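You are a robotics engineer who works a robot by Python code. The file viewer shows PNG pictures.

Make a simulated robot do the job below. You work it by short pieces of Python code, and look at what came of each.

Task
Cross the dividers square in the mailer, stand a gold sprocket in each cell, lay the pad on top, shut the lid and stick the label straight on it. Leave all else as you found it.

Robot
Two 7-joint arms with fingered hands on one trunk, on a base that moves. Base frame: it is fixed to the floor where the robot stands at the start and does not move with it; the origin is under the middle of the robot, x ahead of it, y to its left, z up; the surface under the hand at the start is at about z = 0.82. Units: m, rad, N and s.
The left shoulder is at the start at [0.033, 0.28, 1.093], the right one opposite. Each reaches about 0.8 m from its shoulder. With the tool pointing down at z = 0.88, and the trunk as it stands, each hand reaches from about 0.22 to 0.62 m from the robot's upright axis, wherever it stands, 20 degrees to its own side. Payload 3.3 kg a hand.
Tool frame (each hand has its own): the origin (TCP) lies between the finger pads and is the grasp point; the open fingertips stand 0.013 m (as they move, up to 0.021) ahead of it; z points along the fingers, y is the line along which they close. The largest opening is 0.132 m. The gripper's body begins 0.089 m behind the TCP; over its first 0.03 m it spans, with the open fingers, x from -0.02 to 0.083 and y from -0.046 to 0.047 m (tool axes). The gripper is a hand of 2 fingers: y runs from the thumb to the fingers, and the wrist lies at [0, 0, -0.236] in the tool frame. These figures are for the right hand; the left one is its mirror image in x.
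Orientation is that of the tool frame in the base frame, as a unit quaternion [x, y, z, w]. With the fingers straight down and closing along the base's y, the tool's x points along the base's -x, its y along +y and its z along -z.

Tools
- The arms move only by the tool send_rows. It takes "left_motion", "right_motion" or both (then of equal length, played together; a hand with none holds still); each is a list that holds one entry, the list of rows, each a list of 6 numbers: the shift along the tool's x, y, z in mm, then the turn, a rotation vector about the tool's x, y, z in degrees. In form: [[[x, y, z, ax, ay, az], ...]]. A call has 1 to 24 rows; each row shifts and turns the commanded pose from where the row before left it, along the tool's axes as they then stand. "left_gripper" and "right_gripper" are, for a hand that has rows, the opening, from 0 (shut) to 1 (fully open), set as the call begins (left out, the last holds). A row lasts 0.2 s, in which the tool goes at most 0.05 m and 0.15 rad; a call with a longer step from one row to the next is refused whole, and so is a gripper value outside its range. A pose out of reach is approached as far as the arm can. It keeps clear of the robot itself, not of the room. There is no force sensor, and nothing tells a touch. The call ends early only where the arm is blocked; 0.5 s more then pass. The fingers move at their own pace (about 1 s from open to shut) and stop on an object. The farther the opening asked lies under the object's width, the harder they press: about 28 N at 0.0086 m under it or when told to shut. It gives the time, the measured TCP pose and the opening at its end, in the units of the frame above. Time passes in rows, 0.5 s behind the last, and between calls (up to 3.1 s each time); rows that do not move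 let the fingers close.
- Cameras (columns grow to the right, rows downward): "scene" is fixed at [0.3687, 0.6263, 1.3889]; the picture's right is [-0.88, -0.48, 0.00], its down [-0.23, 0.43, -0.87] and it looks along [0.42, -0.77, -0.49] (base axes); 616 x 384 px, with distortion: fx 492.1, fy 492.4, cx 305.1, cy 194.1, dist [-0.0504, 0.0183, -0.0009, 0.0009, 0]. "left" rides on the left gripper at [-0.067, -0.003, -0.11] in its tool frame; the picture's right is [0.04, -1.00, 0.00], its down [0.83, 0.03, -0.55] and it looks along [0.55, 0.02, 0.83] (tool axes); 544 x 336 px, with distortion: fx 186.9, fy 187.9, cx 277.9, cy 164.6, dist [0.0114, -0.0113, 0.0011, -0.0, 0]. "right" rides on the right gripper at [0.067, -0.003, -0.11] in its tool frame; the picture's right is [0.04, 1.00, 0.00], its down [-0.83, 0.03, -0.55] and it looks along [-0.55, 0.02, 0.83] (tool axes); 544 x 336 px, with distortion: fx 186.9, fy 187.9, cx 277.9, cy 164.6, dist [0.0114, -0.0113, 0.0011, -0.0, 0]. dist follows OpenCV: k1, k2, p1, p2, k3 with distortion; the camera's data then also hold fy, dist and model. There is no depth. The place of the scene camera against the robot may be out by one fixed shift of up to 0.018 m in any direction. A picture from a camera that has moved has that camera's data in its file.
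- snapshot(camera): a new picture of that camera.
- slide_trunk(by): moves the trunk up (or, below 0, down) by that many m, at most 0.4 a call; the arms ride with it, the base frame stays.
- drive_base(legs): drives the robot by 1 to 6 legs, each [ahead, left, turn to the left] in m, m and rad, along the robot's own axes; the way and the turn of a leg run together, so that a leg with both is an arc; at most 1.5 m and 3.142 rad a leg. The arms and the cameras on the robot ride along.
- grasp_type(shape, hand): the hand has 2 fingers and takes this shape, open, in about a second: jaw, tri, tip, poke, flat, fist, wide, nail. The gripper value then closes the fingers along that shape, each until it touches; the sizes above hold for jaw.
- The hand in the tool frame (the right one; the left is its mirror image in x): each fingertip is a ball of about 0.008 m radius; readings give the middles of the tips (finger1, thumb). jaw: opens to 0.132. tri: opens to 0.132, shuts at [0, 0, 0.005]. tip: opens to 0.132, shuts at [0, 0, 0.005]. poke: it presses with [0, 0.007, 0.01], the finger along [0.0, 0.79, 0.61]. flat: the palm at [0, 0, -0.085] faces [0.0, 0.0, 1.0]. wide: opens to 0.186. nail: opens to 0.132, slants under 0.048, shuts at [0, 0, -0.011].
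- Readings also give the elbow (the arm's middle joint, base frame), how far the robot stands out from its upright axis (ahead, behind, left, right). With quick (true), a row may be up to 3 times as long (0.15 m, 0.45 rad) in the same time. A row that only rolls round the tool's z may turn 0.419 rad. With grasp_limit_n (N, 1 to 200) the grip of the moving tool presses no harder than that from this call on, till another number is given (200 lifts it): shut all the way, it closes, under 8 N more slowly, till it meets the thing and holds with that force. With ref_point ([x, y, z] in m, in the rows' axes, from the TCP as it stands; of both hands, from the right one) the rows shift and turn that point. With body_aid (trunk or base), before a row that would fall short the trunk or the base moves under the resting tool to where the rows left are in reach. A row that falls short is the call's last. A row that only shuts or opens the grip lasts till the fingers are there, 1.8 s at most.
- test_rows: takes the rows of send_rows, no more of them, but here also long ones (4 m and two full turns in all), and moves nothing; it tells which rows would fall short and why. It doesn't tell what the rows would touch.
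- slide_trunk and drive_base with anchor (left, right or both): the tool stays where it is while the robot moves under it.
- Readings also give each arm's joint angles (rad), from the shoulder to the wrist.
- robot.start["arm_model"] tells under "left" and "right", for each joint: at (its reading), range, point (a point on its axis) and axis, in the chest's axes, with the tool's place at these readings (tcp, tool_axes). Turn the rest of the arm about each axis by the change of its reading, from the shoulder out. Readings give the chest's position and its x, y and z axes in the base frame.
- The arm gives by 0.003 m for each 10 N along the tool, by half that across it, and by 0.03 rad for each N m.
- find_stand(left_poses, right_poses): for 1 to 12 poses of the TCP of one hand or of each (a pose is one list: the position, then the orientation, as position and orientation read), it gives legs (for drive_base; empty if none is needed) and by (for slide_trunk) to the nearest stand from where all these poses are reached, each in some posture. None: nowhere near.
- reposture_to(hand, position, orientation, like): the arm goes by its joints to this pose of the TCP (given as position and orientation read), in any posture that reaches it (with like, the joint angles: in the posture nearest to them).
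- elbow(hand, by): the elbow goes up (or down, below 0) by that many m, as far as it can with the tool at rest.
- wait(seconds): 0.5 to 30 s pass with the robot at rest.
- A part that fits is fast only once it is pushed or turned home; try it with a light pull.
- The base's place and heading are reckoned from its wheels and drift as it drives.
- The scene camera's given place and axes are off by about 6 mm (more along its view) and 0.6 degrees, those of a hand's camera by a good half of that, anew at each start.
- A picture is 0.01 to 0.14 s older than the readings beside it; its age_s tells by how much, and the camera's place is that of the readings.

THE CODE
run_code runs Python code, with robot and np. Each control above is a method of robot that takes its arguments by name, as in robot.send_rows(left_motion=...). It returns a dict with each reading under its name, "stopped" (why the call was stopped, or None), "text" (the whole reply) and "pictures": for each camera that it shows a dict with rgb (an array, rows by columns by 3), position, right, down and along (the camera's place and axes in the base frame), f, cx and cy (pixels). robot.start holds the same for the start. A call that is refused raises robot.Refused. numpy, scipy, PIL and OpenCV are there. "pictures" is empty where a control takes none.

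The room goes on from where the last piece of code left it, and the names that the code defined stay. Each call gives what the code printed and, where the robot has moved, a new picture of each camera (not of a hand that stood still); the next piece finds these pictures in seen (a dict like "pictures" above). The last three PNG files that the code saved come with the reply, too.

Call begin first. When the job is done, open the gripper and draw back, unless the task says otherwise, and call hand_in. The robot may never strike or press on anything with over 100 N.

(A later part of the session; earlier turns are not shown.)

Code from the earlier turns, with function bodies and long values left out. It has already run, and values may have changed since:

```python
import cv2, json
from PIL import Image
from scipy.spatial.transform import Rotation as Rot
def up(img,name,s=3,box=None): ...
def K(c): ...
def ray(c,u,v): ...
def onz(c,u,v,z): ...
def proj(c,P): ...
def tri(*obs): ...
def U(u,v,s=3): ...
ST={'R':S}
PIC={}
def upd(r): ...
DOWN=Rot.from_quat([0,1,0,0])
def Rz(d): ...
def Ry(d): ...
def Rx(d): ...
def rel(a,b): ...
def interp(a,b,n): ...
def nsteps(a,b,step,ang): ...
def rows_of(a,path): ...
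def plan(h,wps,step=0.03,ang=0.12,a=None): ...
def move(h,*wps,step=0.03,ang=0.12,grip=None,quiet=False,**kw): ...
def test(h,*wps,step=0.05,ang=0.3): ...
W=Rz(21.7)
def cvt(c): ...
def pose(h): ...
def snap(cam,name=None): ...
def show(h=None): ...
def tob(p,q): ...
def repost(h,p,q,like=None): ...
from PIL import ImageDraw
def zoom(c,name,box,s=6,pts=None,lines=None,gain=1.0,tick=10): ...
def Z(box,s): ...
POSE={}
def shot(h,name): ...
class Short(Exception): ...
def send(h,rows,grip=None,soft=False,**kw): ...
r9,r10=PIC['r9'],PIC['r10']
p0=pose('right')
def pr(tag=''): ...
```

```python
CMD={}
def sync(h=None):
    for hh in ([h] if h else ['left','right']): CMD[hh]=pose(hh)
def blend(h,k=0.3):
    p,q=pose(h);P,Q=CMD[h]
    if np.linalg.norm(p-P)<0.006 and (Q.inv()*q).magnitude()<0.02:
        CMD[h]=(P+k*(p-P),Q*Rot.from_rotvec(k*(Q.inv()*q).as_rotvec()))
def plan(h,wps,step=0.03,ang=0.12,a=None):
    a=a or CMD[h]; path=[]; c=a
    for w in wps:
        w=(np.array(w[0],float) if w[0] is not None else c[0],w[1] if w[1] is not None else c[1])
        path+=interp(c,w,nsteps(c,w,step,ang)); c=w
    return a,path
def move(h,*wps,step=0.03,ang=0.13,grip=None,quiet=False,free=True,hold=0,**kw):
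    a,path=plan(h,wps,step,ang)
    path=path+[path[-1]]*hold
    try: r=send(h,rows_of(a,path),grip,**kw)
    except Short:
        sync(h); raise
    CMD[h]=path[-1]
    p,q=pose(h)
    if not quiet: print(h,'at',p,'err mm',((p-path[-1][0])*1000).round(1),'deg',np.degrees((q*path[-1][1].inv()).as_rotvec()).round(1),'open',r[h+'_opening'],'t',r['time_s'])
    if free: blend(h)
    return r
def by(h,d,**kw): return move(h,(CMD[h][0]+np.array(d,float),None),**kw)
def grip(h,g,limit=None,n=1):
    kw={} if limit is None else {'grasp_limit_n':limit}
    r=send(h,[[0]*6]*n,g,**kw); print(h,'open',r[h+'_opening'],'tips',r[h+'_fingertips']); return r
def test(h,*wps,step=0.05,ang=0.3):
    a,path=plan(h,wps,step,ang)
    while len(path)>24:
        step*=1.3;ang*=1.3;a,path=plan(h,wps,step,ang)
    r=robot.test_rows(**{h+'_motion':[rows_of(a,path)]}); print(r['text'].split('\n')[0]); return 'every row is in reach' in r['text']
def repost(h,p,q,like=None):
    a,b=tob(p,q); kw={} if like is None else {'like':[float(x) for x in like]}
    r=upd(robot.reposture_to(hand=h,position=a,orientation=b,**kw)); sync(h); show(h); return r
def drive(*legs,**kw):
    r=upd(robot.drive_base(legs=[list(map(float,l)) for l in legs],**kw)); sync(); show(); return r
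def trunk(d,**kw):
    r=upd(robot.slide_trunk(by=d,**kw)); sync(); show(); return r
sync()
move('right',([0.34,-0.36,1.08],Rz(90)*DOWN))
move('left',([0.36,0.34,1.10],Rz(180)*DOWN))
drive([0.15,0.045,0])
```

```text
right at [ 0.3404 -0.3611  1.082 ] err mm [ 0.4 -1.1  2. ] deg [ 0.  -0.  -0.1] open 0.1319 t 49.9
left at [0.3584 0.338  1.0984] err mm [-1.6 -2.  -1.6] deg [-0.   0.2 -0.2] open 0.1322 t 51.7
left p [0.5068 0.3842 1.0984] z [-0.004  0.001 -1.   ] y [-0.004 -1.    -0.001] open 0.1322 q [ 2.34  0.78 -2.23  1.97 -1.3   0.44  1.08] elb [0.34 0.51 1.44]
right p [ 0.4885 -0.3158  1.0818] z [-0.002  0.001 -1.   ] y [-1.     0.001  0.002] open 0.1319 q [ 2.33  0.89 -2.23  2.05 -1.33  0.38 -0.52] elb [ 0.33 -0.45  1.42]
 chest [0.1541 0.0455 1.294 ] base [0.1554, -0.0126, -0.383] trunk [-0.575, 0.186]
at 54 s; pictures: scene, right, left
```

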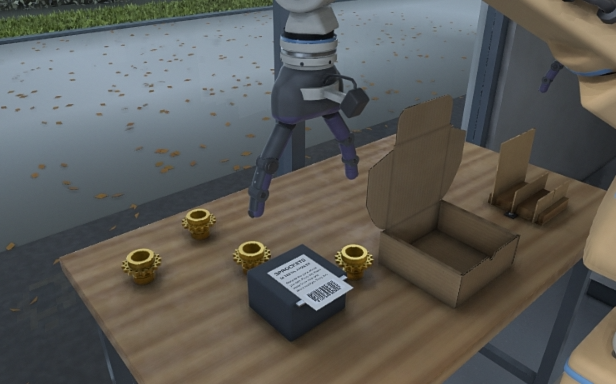

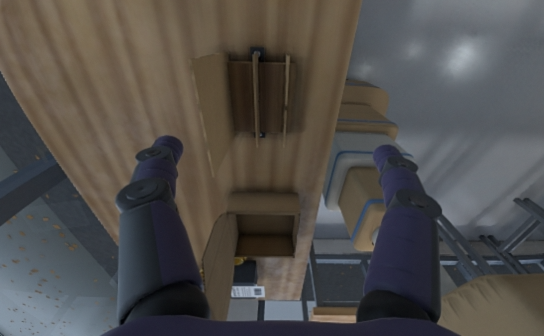

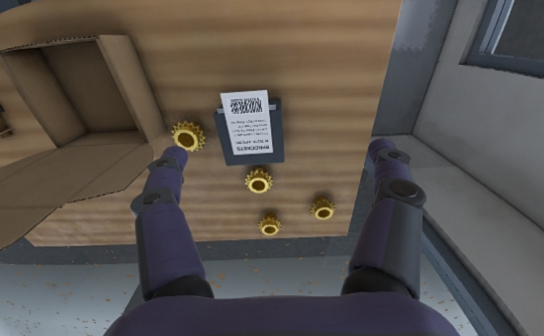

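```python
def shot(h,name):
    upd(robot.wait(seconds=0.5))
    c=snap(h,name); POSE[name]=(h,)+pose(h)+CMD[h]; return c
shot('right','a1'); shot('left','b1')
views=[('a2',[0.46,-0.38,0.98],90),('a3',[0.44,-0.285,1.0],0),('a4',[0.43,-0.285,0.92],0),('a5',[0.44,-0.22,0.99],-45),('a6',[0.47,-0.16,0.98],-90),('a7',[0.44,-0.10,1.0],0),('a8',[0.46,0.0,1.0],0),('a9',[0.46,0.0,0.94],0),('a10',[0.47,-0.08,0.98],80)]
for n,p,y in views:
    ok=test('right',(p,Rz(y)*DOWN))
    if ok:
        move('right',(p,Rz(y)*DOWN)); shot('right',n)
show()
def sheet(names,name,cols=3,s=1):
    ims=[PIC[n]['rgb'].copy() for n in names if n in PIC]
    for im,n in zip(ims,[n for n in names if n in PIC]): cv2.putText(im,n,(5,15),0,0.5,(255,255,0),1)
    while len(ims)%cols: ims.append(np.zeros_like(ims[0]))
    a=np.vstack([np.hstack(ims[i:i+cols]) for i in range(0,len(ims),cols)])
    up(a,name,s)
sheet(['a%d'%i for i in range(2,11)],'a.png')
```

```text
every row is in reach
right at [ 0.4568 -0.3801  0.9789] err mm [-3.2 -0.1 -1.1] deg [ 0.2  0.  -0.1] open 0.1319 t 56.3
every row is in reach
right at [ 0.4398 -0.2843  0.9987] err mm [-0.2  0.7 -1.3] deg [-0.4 -0.2  0.3] open 0.1319 t 60.3
every row is in reach
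right at [ 0.4302 -0.2843  0.9217] err mm [0.2 0.7 1.7] deg [ 0.  -0.2  0.1] open 0.1319 t 61.9
every row is in reach
right at [ 0.4402 -0.2179  0.9918] err mm [0.2 2.1 1.8] deg [-0.1  0.   0.1] open 0.1319 t 64.3
right hand would fall short: row 3 (row 3: joint 5, 7 at its end (1 is at the shoulder); short by 0.008 m and 0.087 rad; another posture of the arm reaches the last pose; with body_aid the robot looks for a place from which the rows are in reach)
every row is in reach
right at [ 0.439  -0.0972  0.9995] err mm [-1.   2.8 -0.5] deg [ 0.2 -0.2 -0.1] open 0.1319 t 67.0
every row is in reach
right at [ 0.4617 -0.0006  1.0004] err mm [ 1.7 -0.6  0.4] deg [-0.1 -0.1 -0.1] open 0.1319 t 68.8
every row is in reach
right at [ 0.4613 -0.0017  0.9395] err mm [ 1.3 -1.7 -0.5] deg [-0.1 -0.1  0. ] open 0.1319 t 70.3
every row is in reach
right at [ 0.4698 -0.0791  0.9809] err mm [-0.2  0.9  0.9] deg [ 0.1  0.2 -0.1] open 0.1319 t 73.4
left p [0.506  0.3852 1.098 ] z [-0.004 -0.001 -1.   ] y [-0.004 -1.     0.001] open 0.1322 q [ 2.36  0.78 -2.22  1.97 -1.31  0.46  1.08] elb [0.34 0.51 1.43]
right p [ 0.4699 -0.079   0.9809] z [-0.003  0.003 -1.   ] y [-0.984  0.178  0.003] open 0.1319 q [ 1.97  0.16 -2.1   1.99 -0.99  0.18  0.38] elb [ 0.44 -0.26  1.39]
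 chest [0.1534 0.0467 1.288 ] base [0.1551, -0.0125, -0.383] trunk [-0.571, 0.19]
at 74 s; pictures: scene, right, a.png
```

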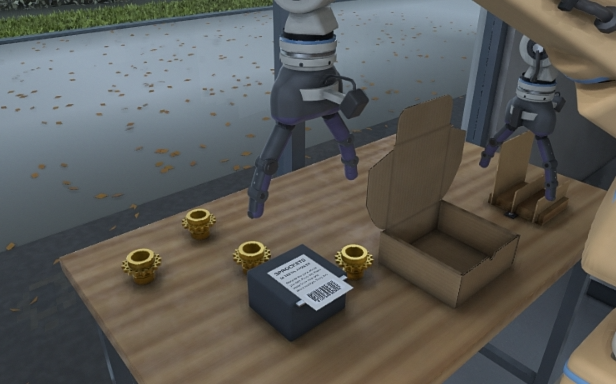

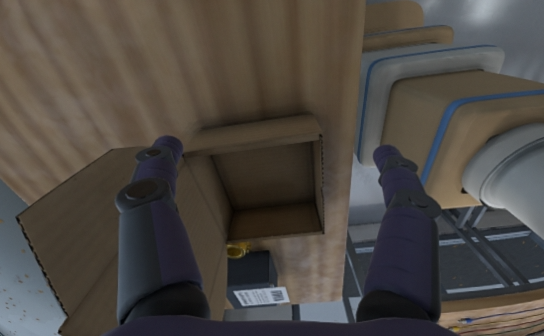

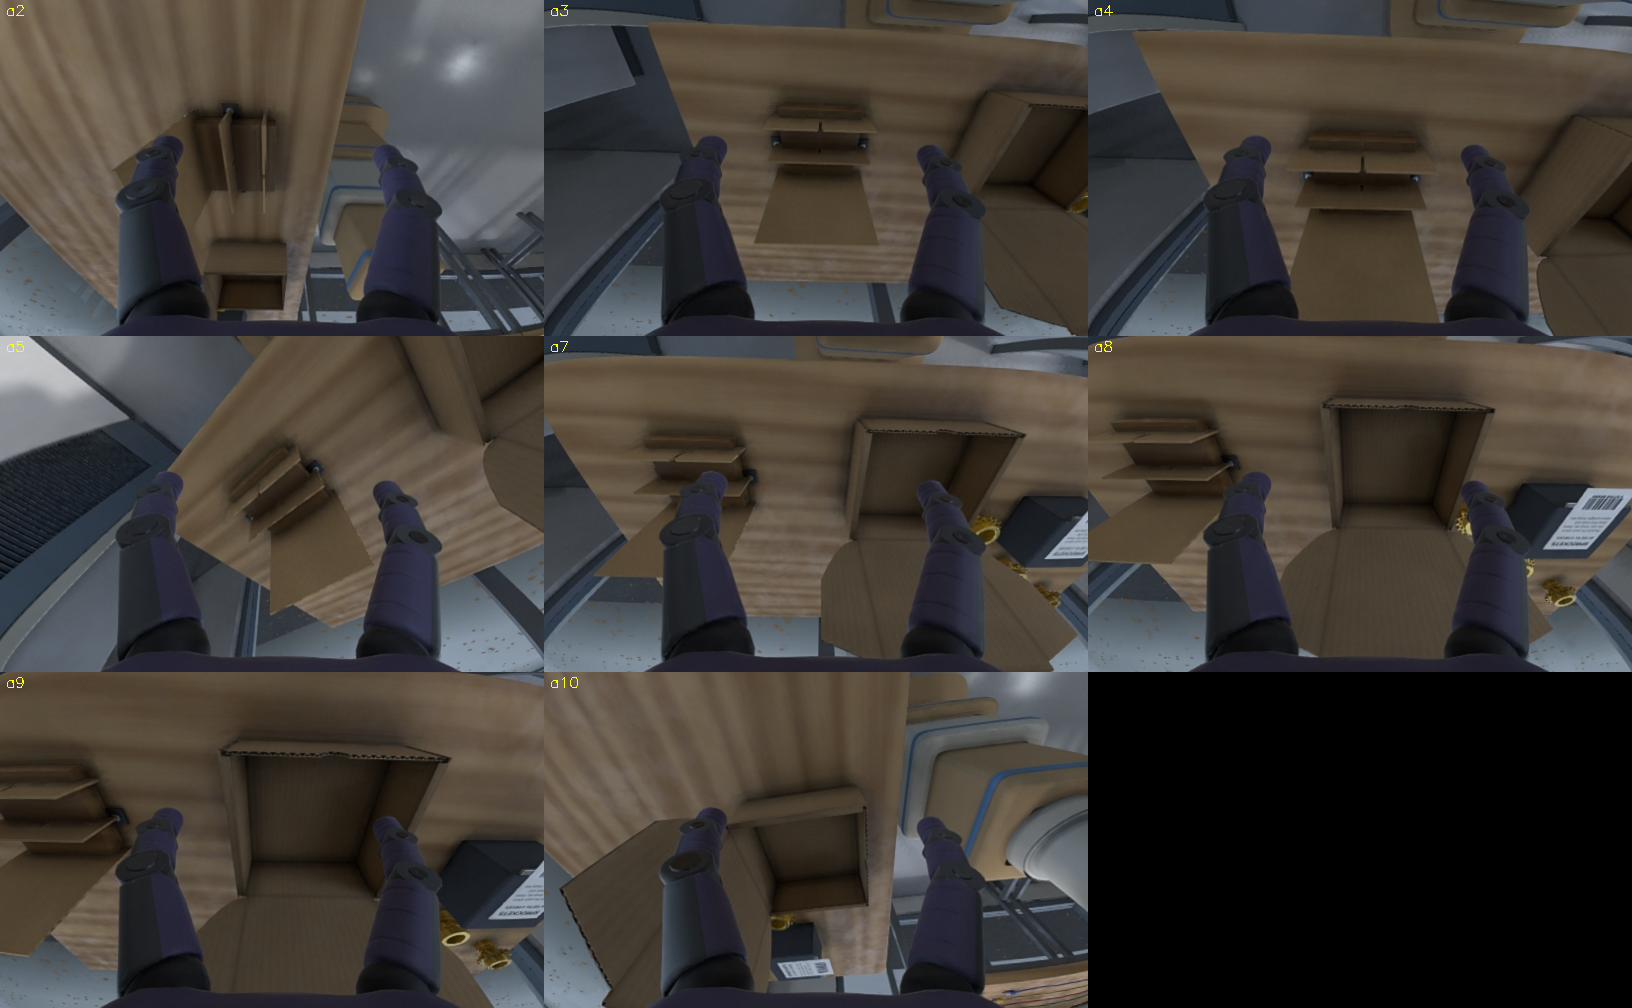

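```python
def multi(items,name,cols=2,**kw):
    ims=[]
    for it in items:
        c=PIC[it[0]] if isinstance(it[0],str) else it[0]
        im=zoom(c,None,it[1],it[2],**kw); 
        if isinstance(it[0],str): ImageDraw.Draw(im).text((im.size[0]-40,im.size[1]-15),it[0],fill='cyan')
        ims.append(im)
    w=max(i.size[0] for i in ims);h=max(i.size[1] for i in ims)
    o=Image.new('RGB',(w*cols,h*((len(ims)+cols-1)//cols)))
    for k,i in enumerate(ims): o.paste(i,((k%cols)*w,(k//cols)*h))
    o.save(name)
    def conv(k,X,Y):
        it=items[k]; return Z(it[1],it[2])(X-(k%cols)*w,Y-(k//cols)*h)
    def auto(X,Y):
        k=int(Y//h)*cols+int(X//w); return (items[k][0],)+conv(k,X,Y)
    return auto
m1=multi([('a3',(195,90,355,250),5),('a4',(195,115,355,275),5),('a2',(150,80,310,240),5),('a5',(220,100,380,260),5)],'a.png',gain='auto')
m2=multi([('a7',(70,80,230,240),5),('a8',(0,60,160,220),5),('a1',(180,30,340,190),5),('a9',(0,70,160,230),5)],'b.png',gain='auto')
```

```text
at 74 s; pictures: a.png, b.png
```

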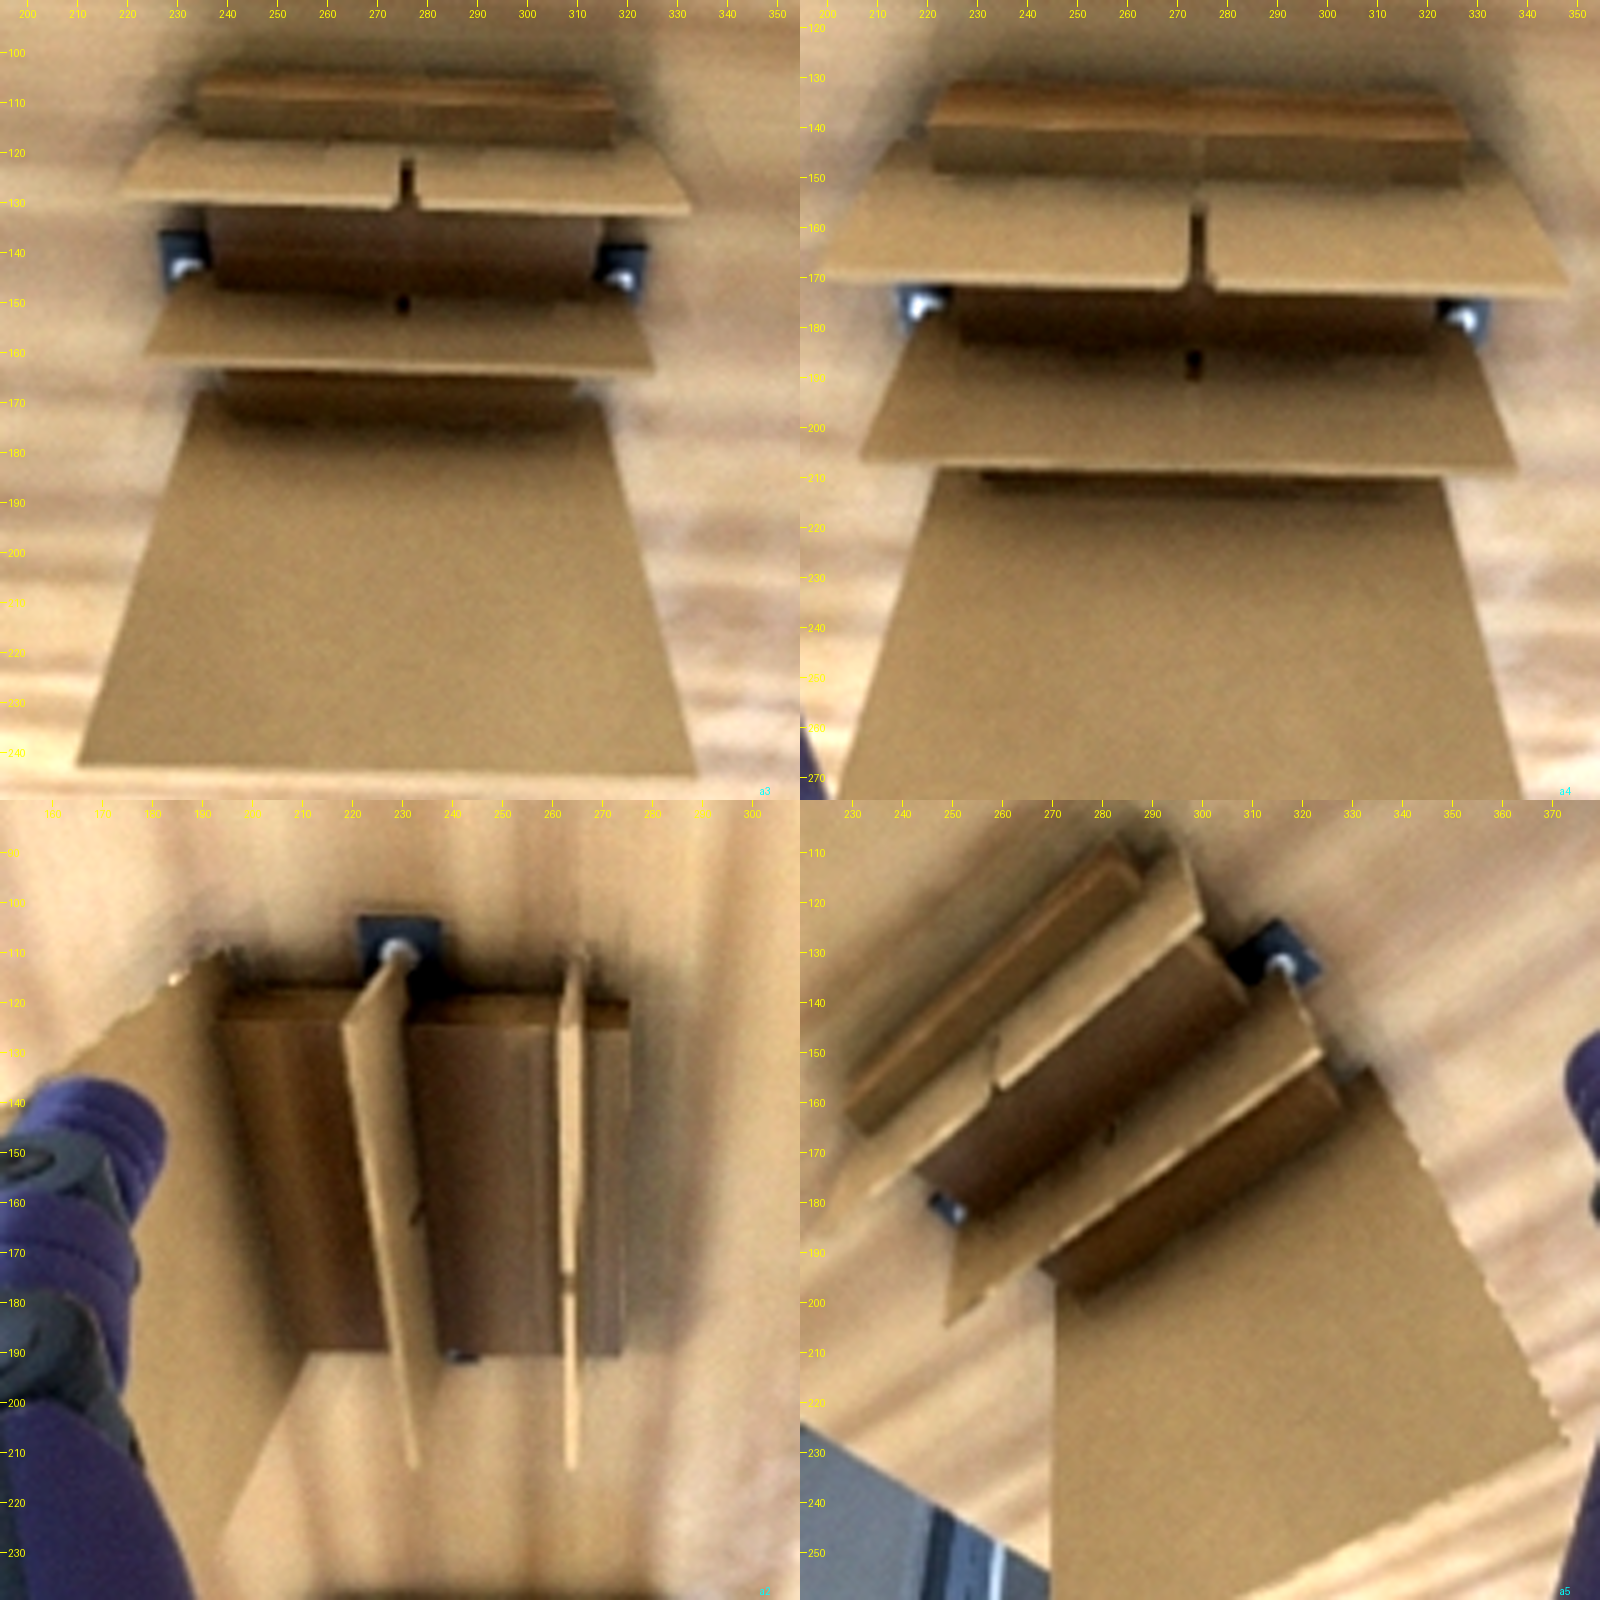

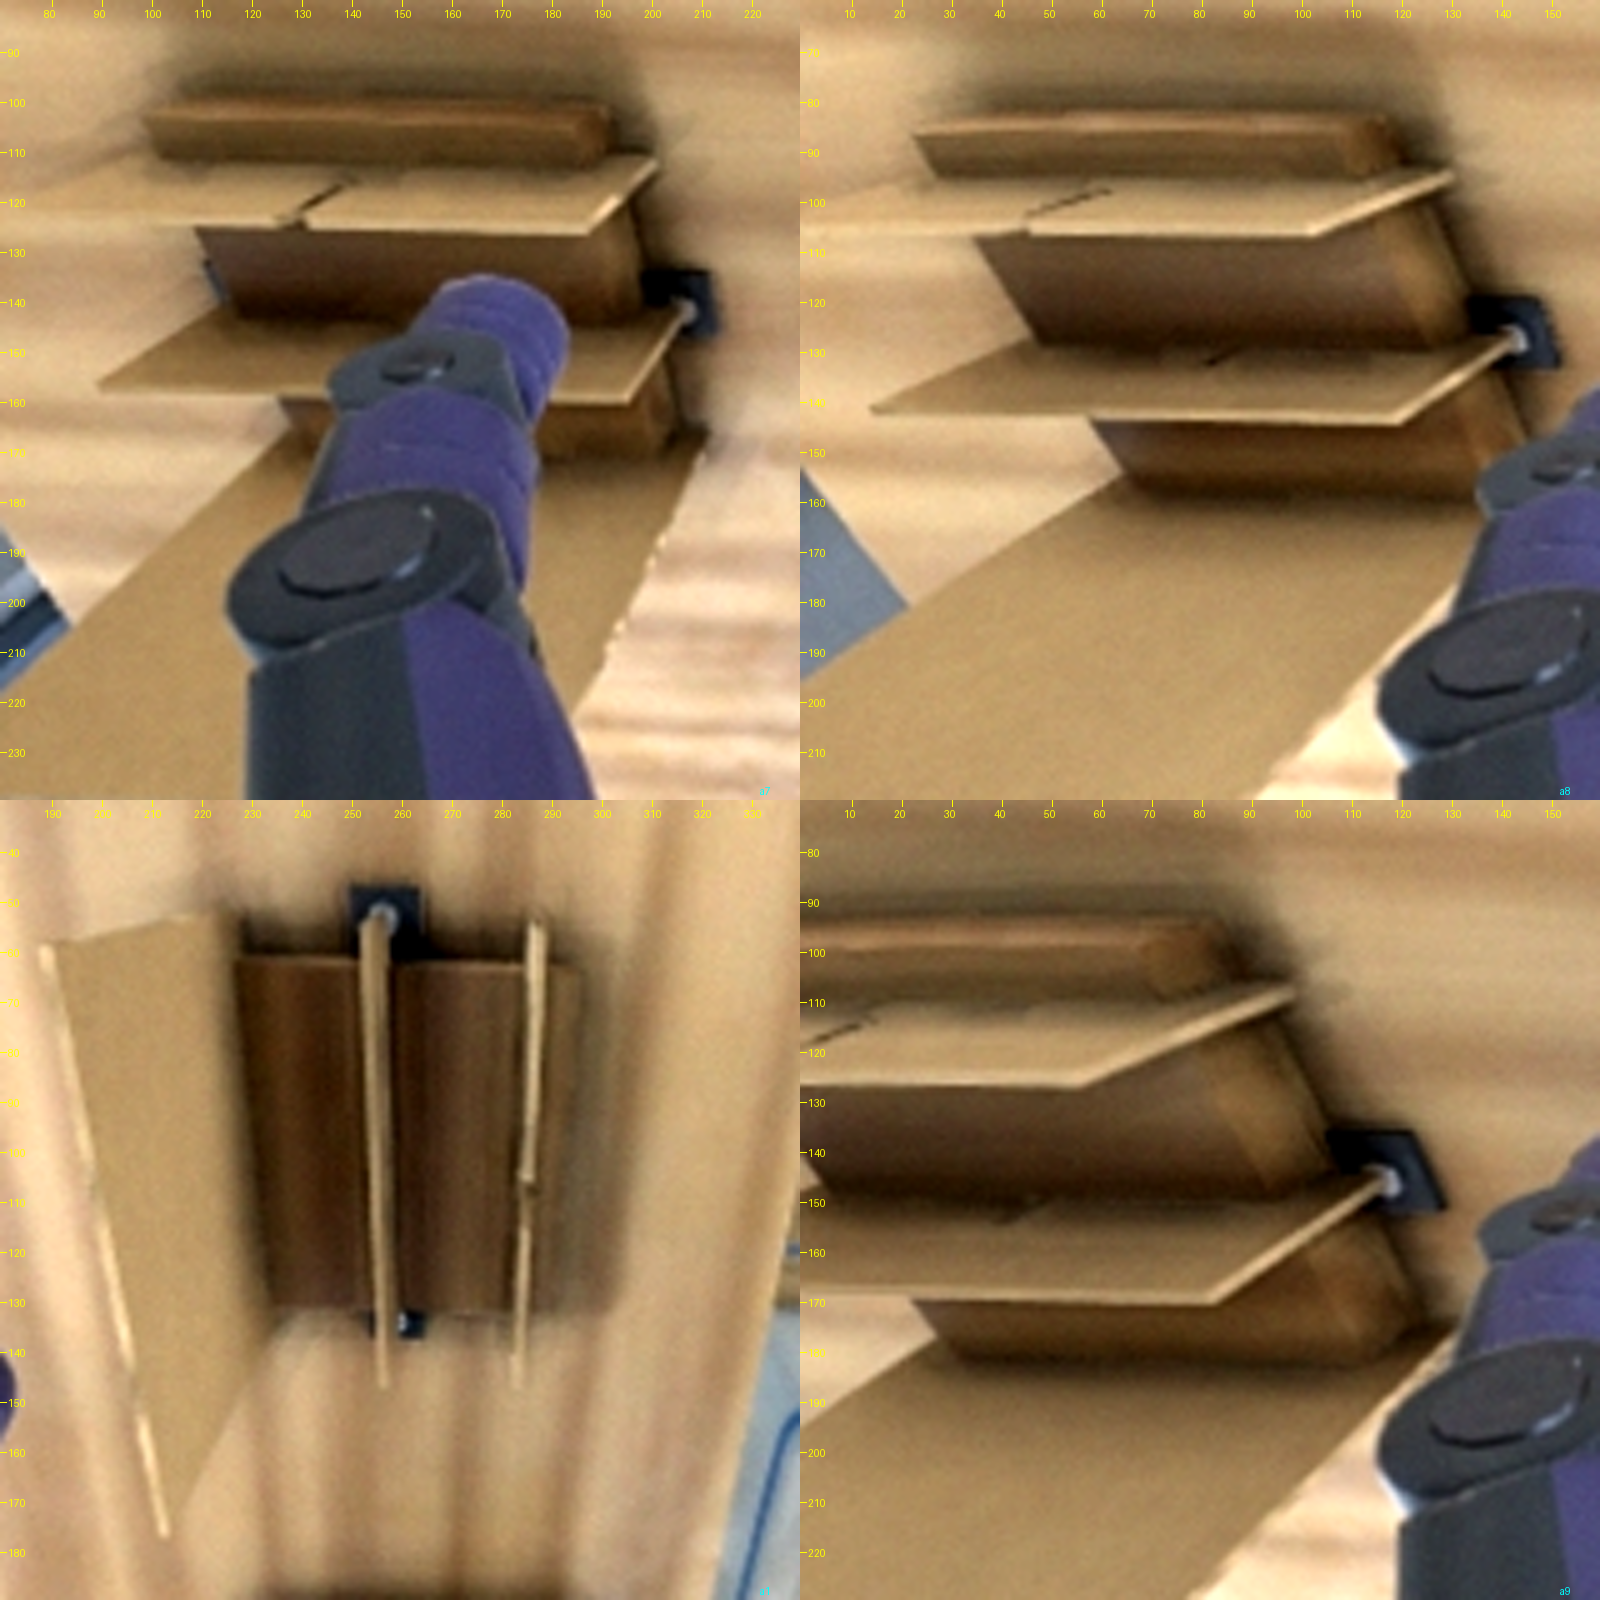

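```python
m3=multi([('a9',(205,45,465,245),3),('a8',(190,35,450,235),3),('a7',(250,50,510,250),3),('a10',(130,80,390,280),3),('a2',(130,136,390,336),3),('a1',(130,110,390,310),3)],'a.png',gain='auto')
zoom(PIC['a9'],'b.png',(205,55,465,240),6,gain='auto');
```

```text
at 74 s; pictures: a.png, b.png
```

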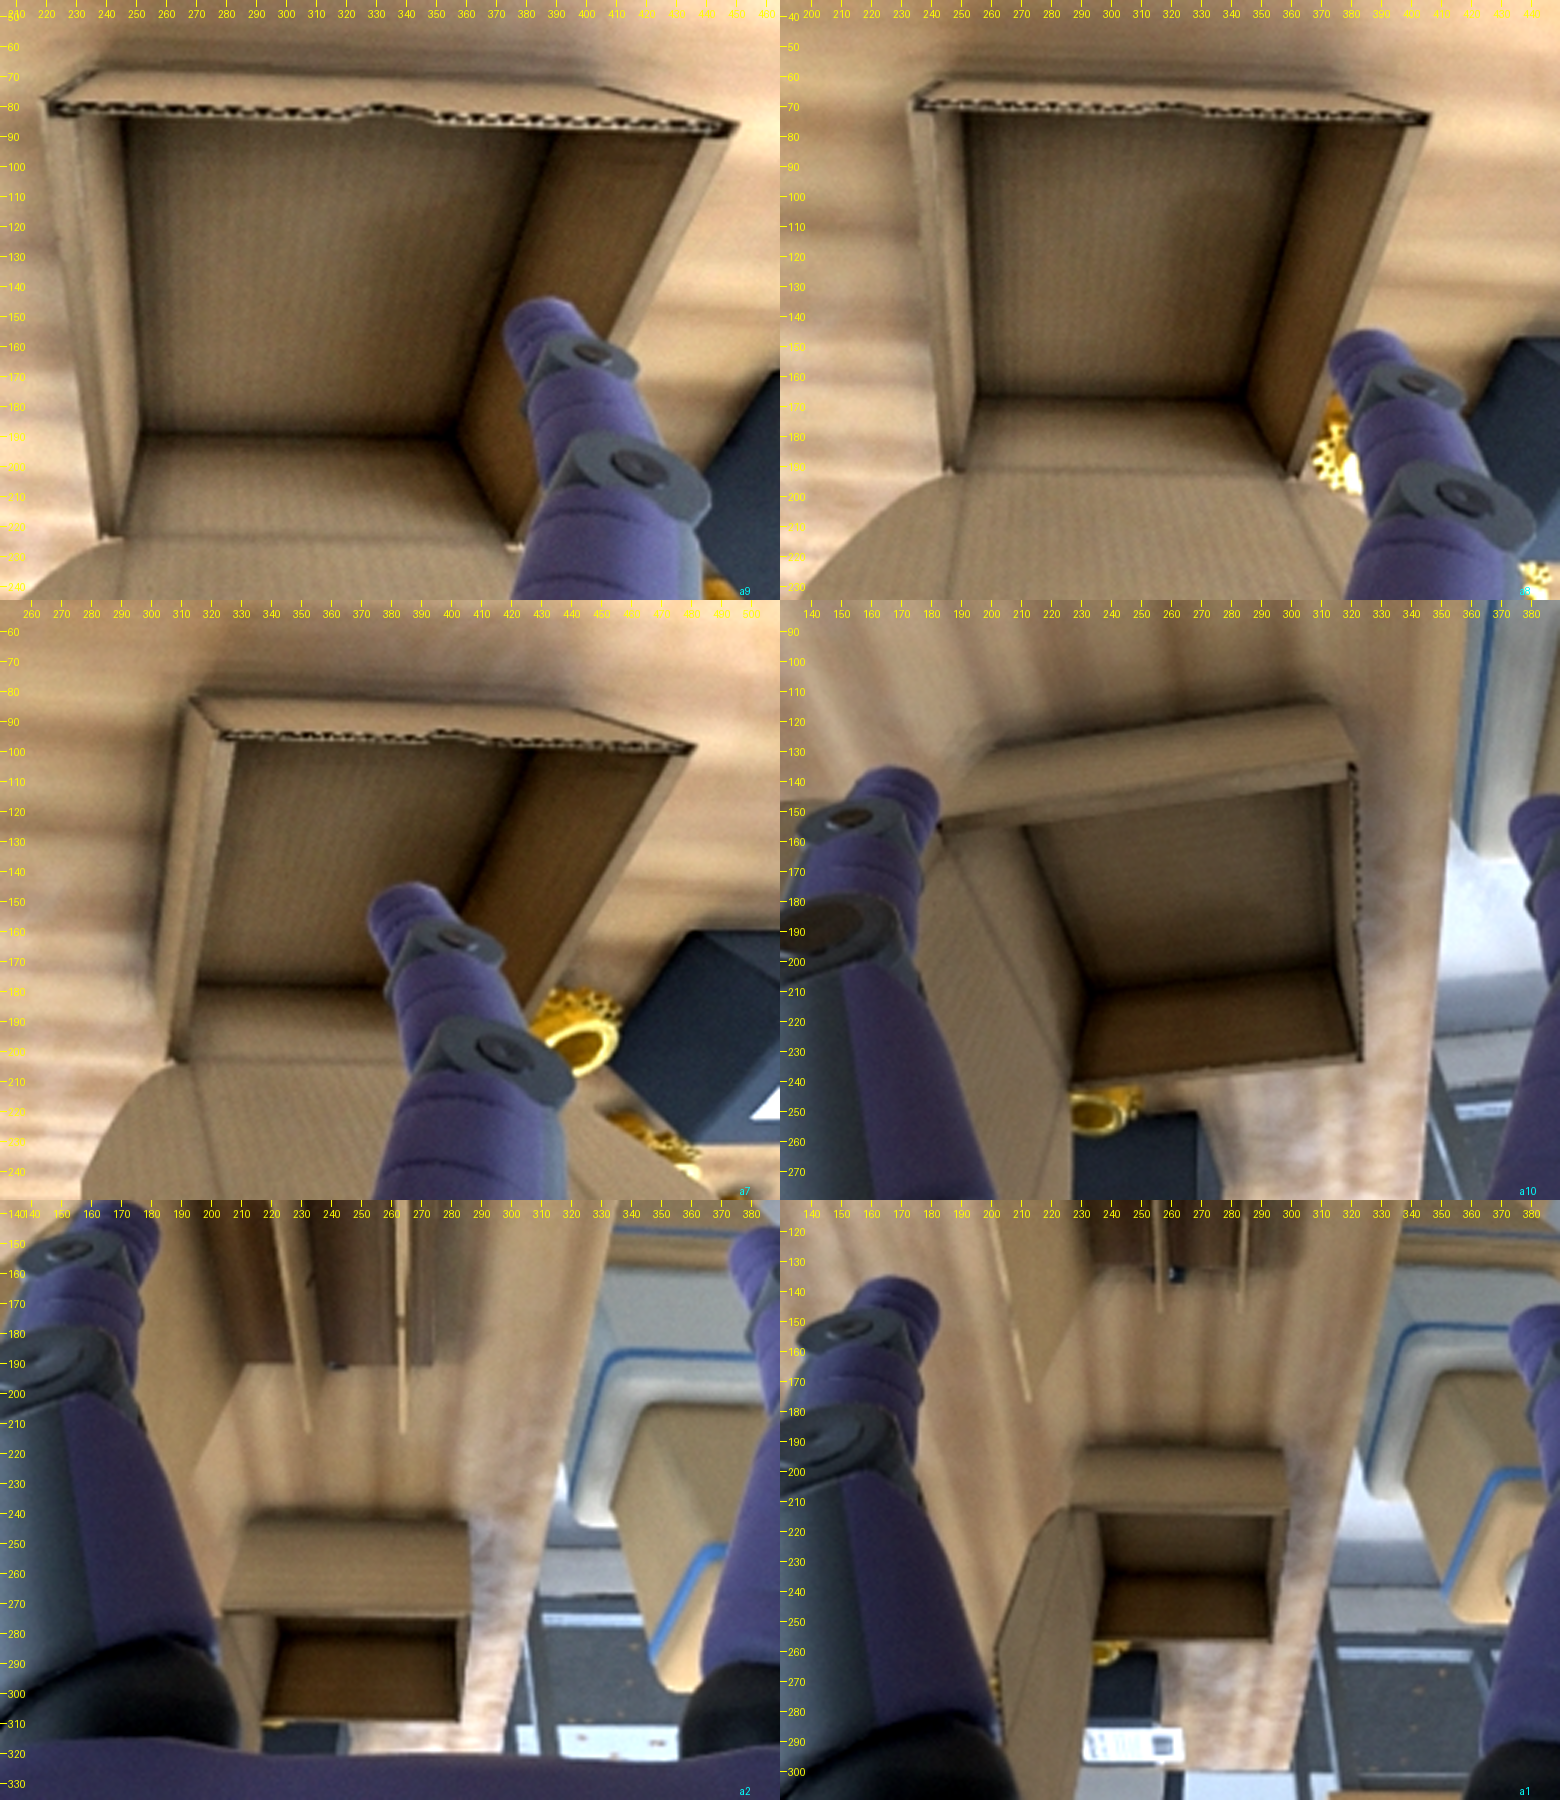

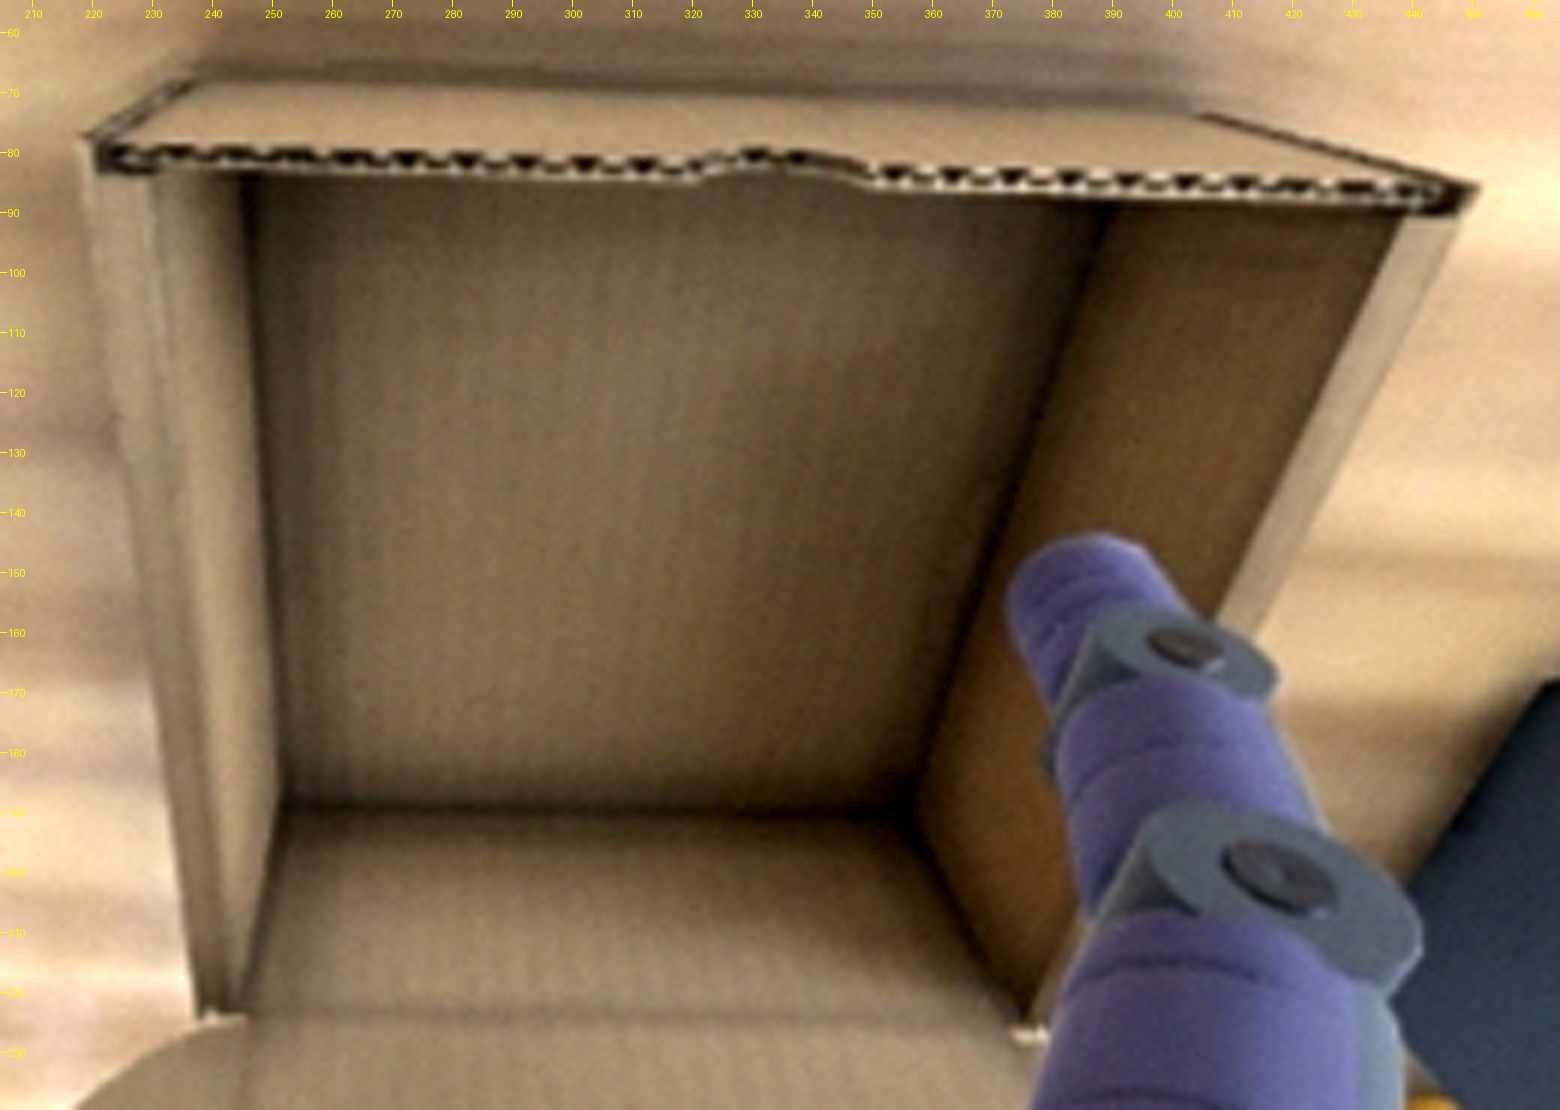

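```python
from scipy.optimize import least_squares
OBS={}
def add(m,name,*pts):
    for p in pts: OBS.setdefault(name,[]).append(m(*p))
add(m1,'A_tr',(116,197),(569,1025)); add(m2,'A_tr',(536,925))
add(m1,'A_tl',(692,214),(1571,296),(572,1470),(1204,920)); add(m2,'A_tl',(588,233),(1312,234),(517,1389),(1083,1084))
add(m1,'A_slot',(406,208),(1198,289),(568,1284),(996,1093)); add(m2,'A_slot',(292,226),(528,1190))
add(m2,'A_bl',(655,163),(1452,177),(1295,993)); add(m1,'A_bl',(1180,848))
add(m1,'B_tr',(141,355),(858,461),(346,1027),(944,1329)); add(m2,'B_tr',(95,389),(868,411),(370,925))
add(m1,'B_tl',(655,374),(1521,472),(414,1469),(1325,1054)); add(m2,'B_tl',(627,402),(1397,422),(384,1388),(1212,1301))
add(m1,'P_tr',(75,766)); add(m2,'P_tr',(46,946))
add(m1,'P_tl',(698,779),(1571,1445)); add(m2,'P_tl',(165,1537))
add(m1,'scrR',(184,268),(922,305),(398,954),(957,1214)); add(m2,'scrR',(384,917))
add(m1,'scrL',(622,280),(1465,318),(1283,966)); add(m2,'scrL',(686,312),(1516,341),(1388,1183),(402,1323))
add(m1,'tabRf',(159,231),(441,918)); add(m2,'tabRf',(421,886))
add(m1,'tabLf',(648,245),(1278,918)); add(m2,'tabLf',(711,272),(1545,298),(1415,1132))
add(m1,'tabLb',(1324,970)); add(m2,'tabLb',(718,335),(1562,367),(1447,1211))
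add(m1,'rackFR',(198,100),(931,130),(630,1030)); add(m2,'rackFR',(145,120),(914,135))
add(m1,'rackFL',(616,112),(1468,142),(621,1357),(1125,867)); add(m2,'rackFL',(577,127),(1342,128),(1138,948))
add(m3,'FRt',(42,98),(909,97),(217,735),(1356,762),(470,1610),(1289,1510))
add(m3,'FLt',(740,123),(1432,116),(697,746),(1364,1062),(462,1722),(1275,1642))
add(m3,'FRb',(92,71),(940,81),(192,698),(1330,700),(468,1523),(1285,1448))
add(m3,'FLb',(603,87),(1348,92),(572,708))
add(m3,'BRt',(98,538),(942,471),(167,1061),(220,1609))
add(m3,'iBRb',(140,433),(976,398),(196,985))
add(m3,'iBLb',(456,438),(1247,401),(1087,990))
add(m3,'iFLb',(1337,968),(455,1635),(1268,1573))
add(m3,'iBLt',(514,541),(1287,474),(1070,1082))
def camR(c): return np.stack([c['right'],c['down'],c['along']],1)
def adj(c,d,w=None):
    # d: mount error in camera axes (m, rad); w: world pose error
    R=camR(c); p=c['position']+R@d[:3]; R2=R@Rot.from_rotvec(d[3:6]).as_matrix()
    if w is not None: p=p+w[:3]; R2=Rot.from_rotvec(w[3:6]).as_matrix()@R2
    e=dict(c); e['position']=p; e['right'],e['down'],e['along']=R2.T; return e
def bundle(OBS,camof,d0={},sp=0.001,sr=0.002,spx=0.5,extra=None,verbose=True):
    names=list(OBS); views=sorted({o[0] for n in names for o in OBS[n]}); cams=sorted({camof(v) for v in views})
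    P0=np.array([tri(*[(PIC[v],u,w) for v,u,w in OBS[n]])[0] for n in names])
    nc,nv=len(cams),len(views)
    def unpack(x): return dict(zip(cams,x[:6*nc].reshape(-1,6))),dict(zip(views,x[6*nc:6*(nc+nv)].reshape(-1,6))),x[6*(nc+nv):].reshape(-1,3)
    byv={v:[(i,o[1],o[2]) for i,n in enumerate(names) for o in OBS[n] if o[0]==v] for v in views}
    def f(x):
        D,Wv,P=unpack(x); r=[]
        for v in views:
            c=adj(PIC[v],D[camof(v)],Wv[v]); a=np.array(byv[v])
            r.append(((proj(c,P[a[:,0].astype(int)])-a[:,1:])/spx).ravel())
        for k in cams: r.append(D[k]/np.array([.003]*3+[.006]*3)/(3 if k=='scene' else 1))
        for v in views: r.append(Wv[v]/np.array([sp]*3+[sr]*3)*(100 if camof(v)=='scene' else 1))
        if extra: r.append(extra(D,dict(zip(names,P))))
        return np.concatenate(r)
    x0=np.concatenate([np.zeros(6*(nc+nv)),P0.ravel()])
    s=least_squares(f,x0,loss='soft_l1',x_scale=0.001)
    D,Wv,P=unpack(s.x)
    cov=np.linalg.inv(s.jac.T@s.jac); sd=np.sqrt(np.diag(cov))
    if verbose:
        for i,k in enumerate(cams): print(k,'mount mm',D[k][:3]*1000,'deg',np.degrees(D[k][3:]),'sd',sd[6*i:6*i+3]*1000,np.degrees(sd[6*i+3:6*i+6]))
        for v in views: print(v,(Wv[v][:3]*1000).round(1),np.degrees(Wv[v][3:]).round(2))
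        for i,n in enumerate(names):
            e=[np.linalg.norm(proj(adj(PIC[v],D[camof(v)],Wv[v]),P[i])[0]-[u,w]) for v,u,w in OBS[n]]
            print(n,P[i],np.round(e,1))
    return D,Wv,dict(zip(names,P))
camof=lambda v:{'a':'right','r':'right','b':'left','l':'left','s':'scene'}[v[0]]
D,Wv,PT=bundle(OBS,camof)
for v in Wv: print(v,'read-cmd',((POSE[v][1]-POSE[v][3])*1000).round(1),'cam in tool',POSE[v][2].inv().apply(PIC[v]['position']-POSE[v][1]))
```

```text
right mount mm [-0.9001  2.3643  1.3841] deg [-0.2445  0.2091 -0.1881] sd [0.929  2.2492 3.0795] [0.1744 0.1714 0.1718]
a1 [ 0.1 -0.4  0.2] [-0.02 -0.01 -0.08]
a10 [ 0.  -0.2 -0. ] [ 0.01 -0.05  0.02]
a2 [-0.1  0.3 -0.1] [0.03 0.05 0.06]
a3 [-0.   0.1  0.7] [ 0.04 -0.04 -0.03]
a4 [0.5 0.6 0.7] [ 0.05 -0.07  0.  ]
a5 [-1.  -0.7 -0.2] [-0.02  0.02 -0.  ]
a7 [-0.9 -0.1 -0.5] [0.01 0.07 0.04]
a8 [0.7 0.2 0.2] [-0.04  0.01  0.03]
a9 [ 0.4  0.1 -1.4] [-0.01  0.04 -0.02]
A_tr [ 0.4758 -0.3609  0.8832] [0.2 1.3 0.7]
A_tl [ 0.4731 -0.2112  0.8835] [0.5 0.1 0.3 0.3 0.1 0.2 0.1 0.2]
A_slot [ 0.4744 -0.2855  0.8837] [0.4 0.3 0.3 0.8 0.3 0.3]
A_bl [ 0.4729 -0.2124  0.8294] [0.1 0.2 0.2 0.8]
B_tr [ 0.5245 -0.3592  0.8854] [0.8 0.2 0.8 0.5 0.  0.1 0.4]
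B_tl [ 0.5227 -0.2106  0.8849] [0.4 0.8 0.1 0.5 0.4 0.2 0.2 0.1]
P_tr [ 0.579  -0.3586  0.9774] [0.2 0.2]
P_tl [ 0.5776 -0.2094  0.9768] [0.2 0.1 0.1]
scrR [ 0.5241 -0.3586  0.83  ] [0.1 0.8 0.9 1.3 0.9]
scrL [ 0.5221 -0.211   0.83  ] [0.5 0.8 0.3 0.5 0.7 0.9 0.7]
tabRf [ 0.5135 -0.367   0.8249] [0.1 0.1 0.1]
tabLf [ 0.5111 -0.2032  0.8236] [0.3 0.6 0.  0.8 0.3]
tabLb [ 0.5342 -0.2034  0.8251] [0.2 0.3 0.1 0.2]
rackFR [ 0.4609 -0.3453  0.8468] [0.5 0.5 0.9 0.4 0.1]
rackFL [ 0.4586 -0.2262  0.8461] [0.4 0.5 0.3 1.9 0.6 1.5 0.4]
FRt [ 0.4234 -0.0482  0.8928] [1.1 0.8 1.4 0.6 1.  1.2]
FLt [0.42   0.1339 0.8942] [0.2 0.3 0.1 0.3 0.4 0.2]
FRb [ 0.424  -0.0479  0.8262] [0.3 0.1 0.8 1.1 0.1 0.6]
FLb [0.4207 0.1363 0.8254] [0.9 0.5 0.3]
BRt [ 0.5935 -0.0463  0.8939] [0.2 0.2 0.4 0.5]
iBRb [ 0.5618 -0.0307  0.8672] [2.4 2.2 0.3]
iBLb [0.5941 0.1338 0.8204] [0.3 0.3 0.2]
iFLb [0.4237 0.1296 0.8261] [0.2 0.3 1.1]
iBLt [0.5889 0.1319 0.8924] [0.1 0.2 0.2]
a1 read-cmd [-2.   1.2 -0.6] cam in tool [ 0.0677 -0.0026 -0.1109]
a10 read-cmd [-0.   0.7  0.6] cam in tool [ 0.0674 -0.0027 -0.1084]
a2 read-cmd [-0.9 -1.7 -0.9] cam in tool [ 0.0655 -0.0026 -0.1108]
a3 read-cmd [-0.2  0.4 -0.9] cam in tool [ 0.0675 -0.0023 -0.1109]
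a4 read-cmd [0.  0.6 1.2] cam in tool [ 0.0678 -0.0028 -0.1101]
a5 read-cmd [-0.   1.3  1. ] cam in tool [ 0.0674 -0.0013 -0.1097]
a7 read-cmd [-0.7  1.8 -0.3] cam in tool [ 0.0657 -0.0021 -0.1108]
a8 read-cmd [ 1.3 -0.1  0.1] cam in tool [ 0.0693 -0.0022 -0.1095]
a9 read-cmd [ 1.  -1.1 -0.1] cam in tool [ 0.0685 -0.0012 -0.1119]
at 74 s; pictures: none, as the robot has not moved
```

```python
NOM={'right':None,'left':None}
def toolcam(name):
    h,p,q=POSE[name][:3]; c=PIC[name]; e=dict(c)
    e['position']=q.inv().apply(c['position']-p)
    for k in ('right','down','along'): e[k]=q.inv().apply(c[k])
    return e
cs=[toolcam(v) for v in Wv]
nom=dict(cs[0]); nom['position']=np.mean([c['position'] for c in cs],0)
nom['right'],nom['down'],nom['along']=Rot.from_matrix([camR(c) for c in cs]).mean().as_matrix().T
NOM['right']=nom; print({k:nom[k] for k in ('position','right','down','along')})
MOUNT={'right':D['right'].copy(),'left':np.zeros(6),'scene':np.zeros(6)}
def ballring(c,P,r=0.008):
    d=P-c['position'];d/=np.linalg.norm(d);a=np.cross(d,[0,1,0.1]);a/=np.linalg.norm(a);b=np.cross(d,a)
    return [P+r*(np.cos(t)*a+np.sin(t)*b) for t in np.linspace(0,2*np.pi,25)]
move('right',([0.44,-0.14,1.0],Rz(45)*DOWN))
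FT={}
ims=[]
for g in (1,0.3,0.0):
    grip('right',g); c=snap('right'); tips=np.array(ST['R']['right_fingertips']); FT[g]=(c['rgb'],tips)
    e=adj(nom,MOUNT['right']); e['rgb']=c['rgb']
    ims.append(zoom(e,None,(130,110,430,230),5,lines=[ballring(e,t) for t in tips],gain='auto'))
o=Image.new('RGB',(1500,1800))
for i,im in enumerate(ims): o.paste(im,(0,600*i))
o.save('a.png')
```

```text
{'position': array([ 0.0674, -0.0022, -0.1103]), 'right': array([0.0411, 0.9992, 0.0003]), 'down': array([-0.8327,  0.0344, -0.5526]), 'along': array([-0.5522,  0.0225,  0.8334])}
right at [ 0.4414 -0.1405  1.0003] err mm [ 1.4 -0.5  0.3] deg [-0.1  0.1 -0.1] open 0.1319 t 75.2
right open 0.1319 tips [[0.0006, 0.0744, 0.0047], [0.0001, -0.0735, 0.005]]
right open 0.0402 tips [[-0.0005, 0.0262, 0.0047], [0.0004, -0.0294, 0.0043]]
right open 0.0001 tips [[-0.0001, 0.0041, 0.0053], [-0.0001, -0.0071, 0.0055]]
at 80 s; pictures: scene, right, a.png
```

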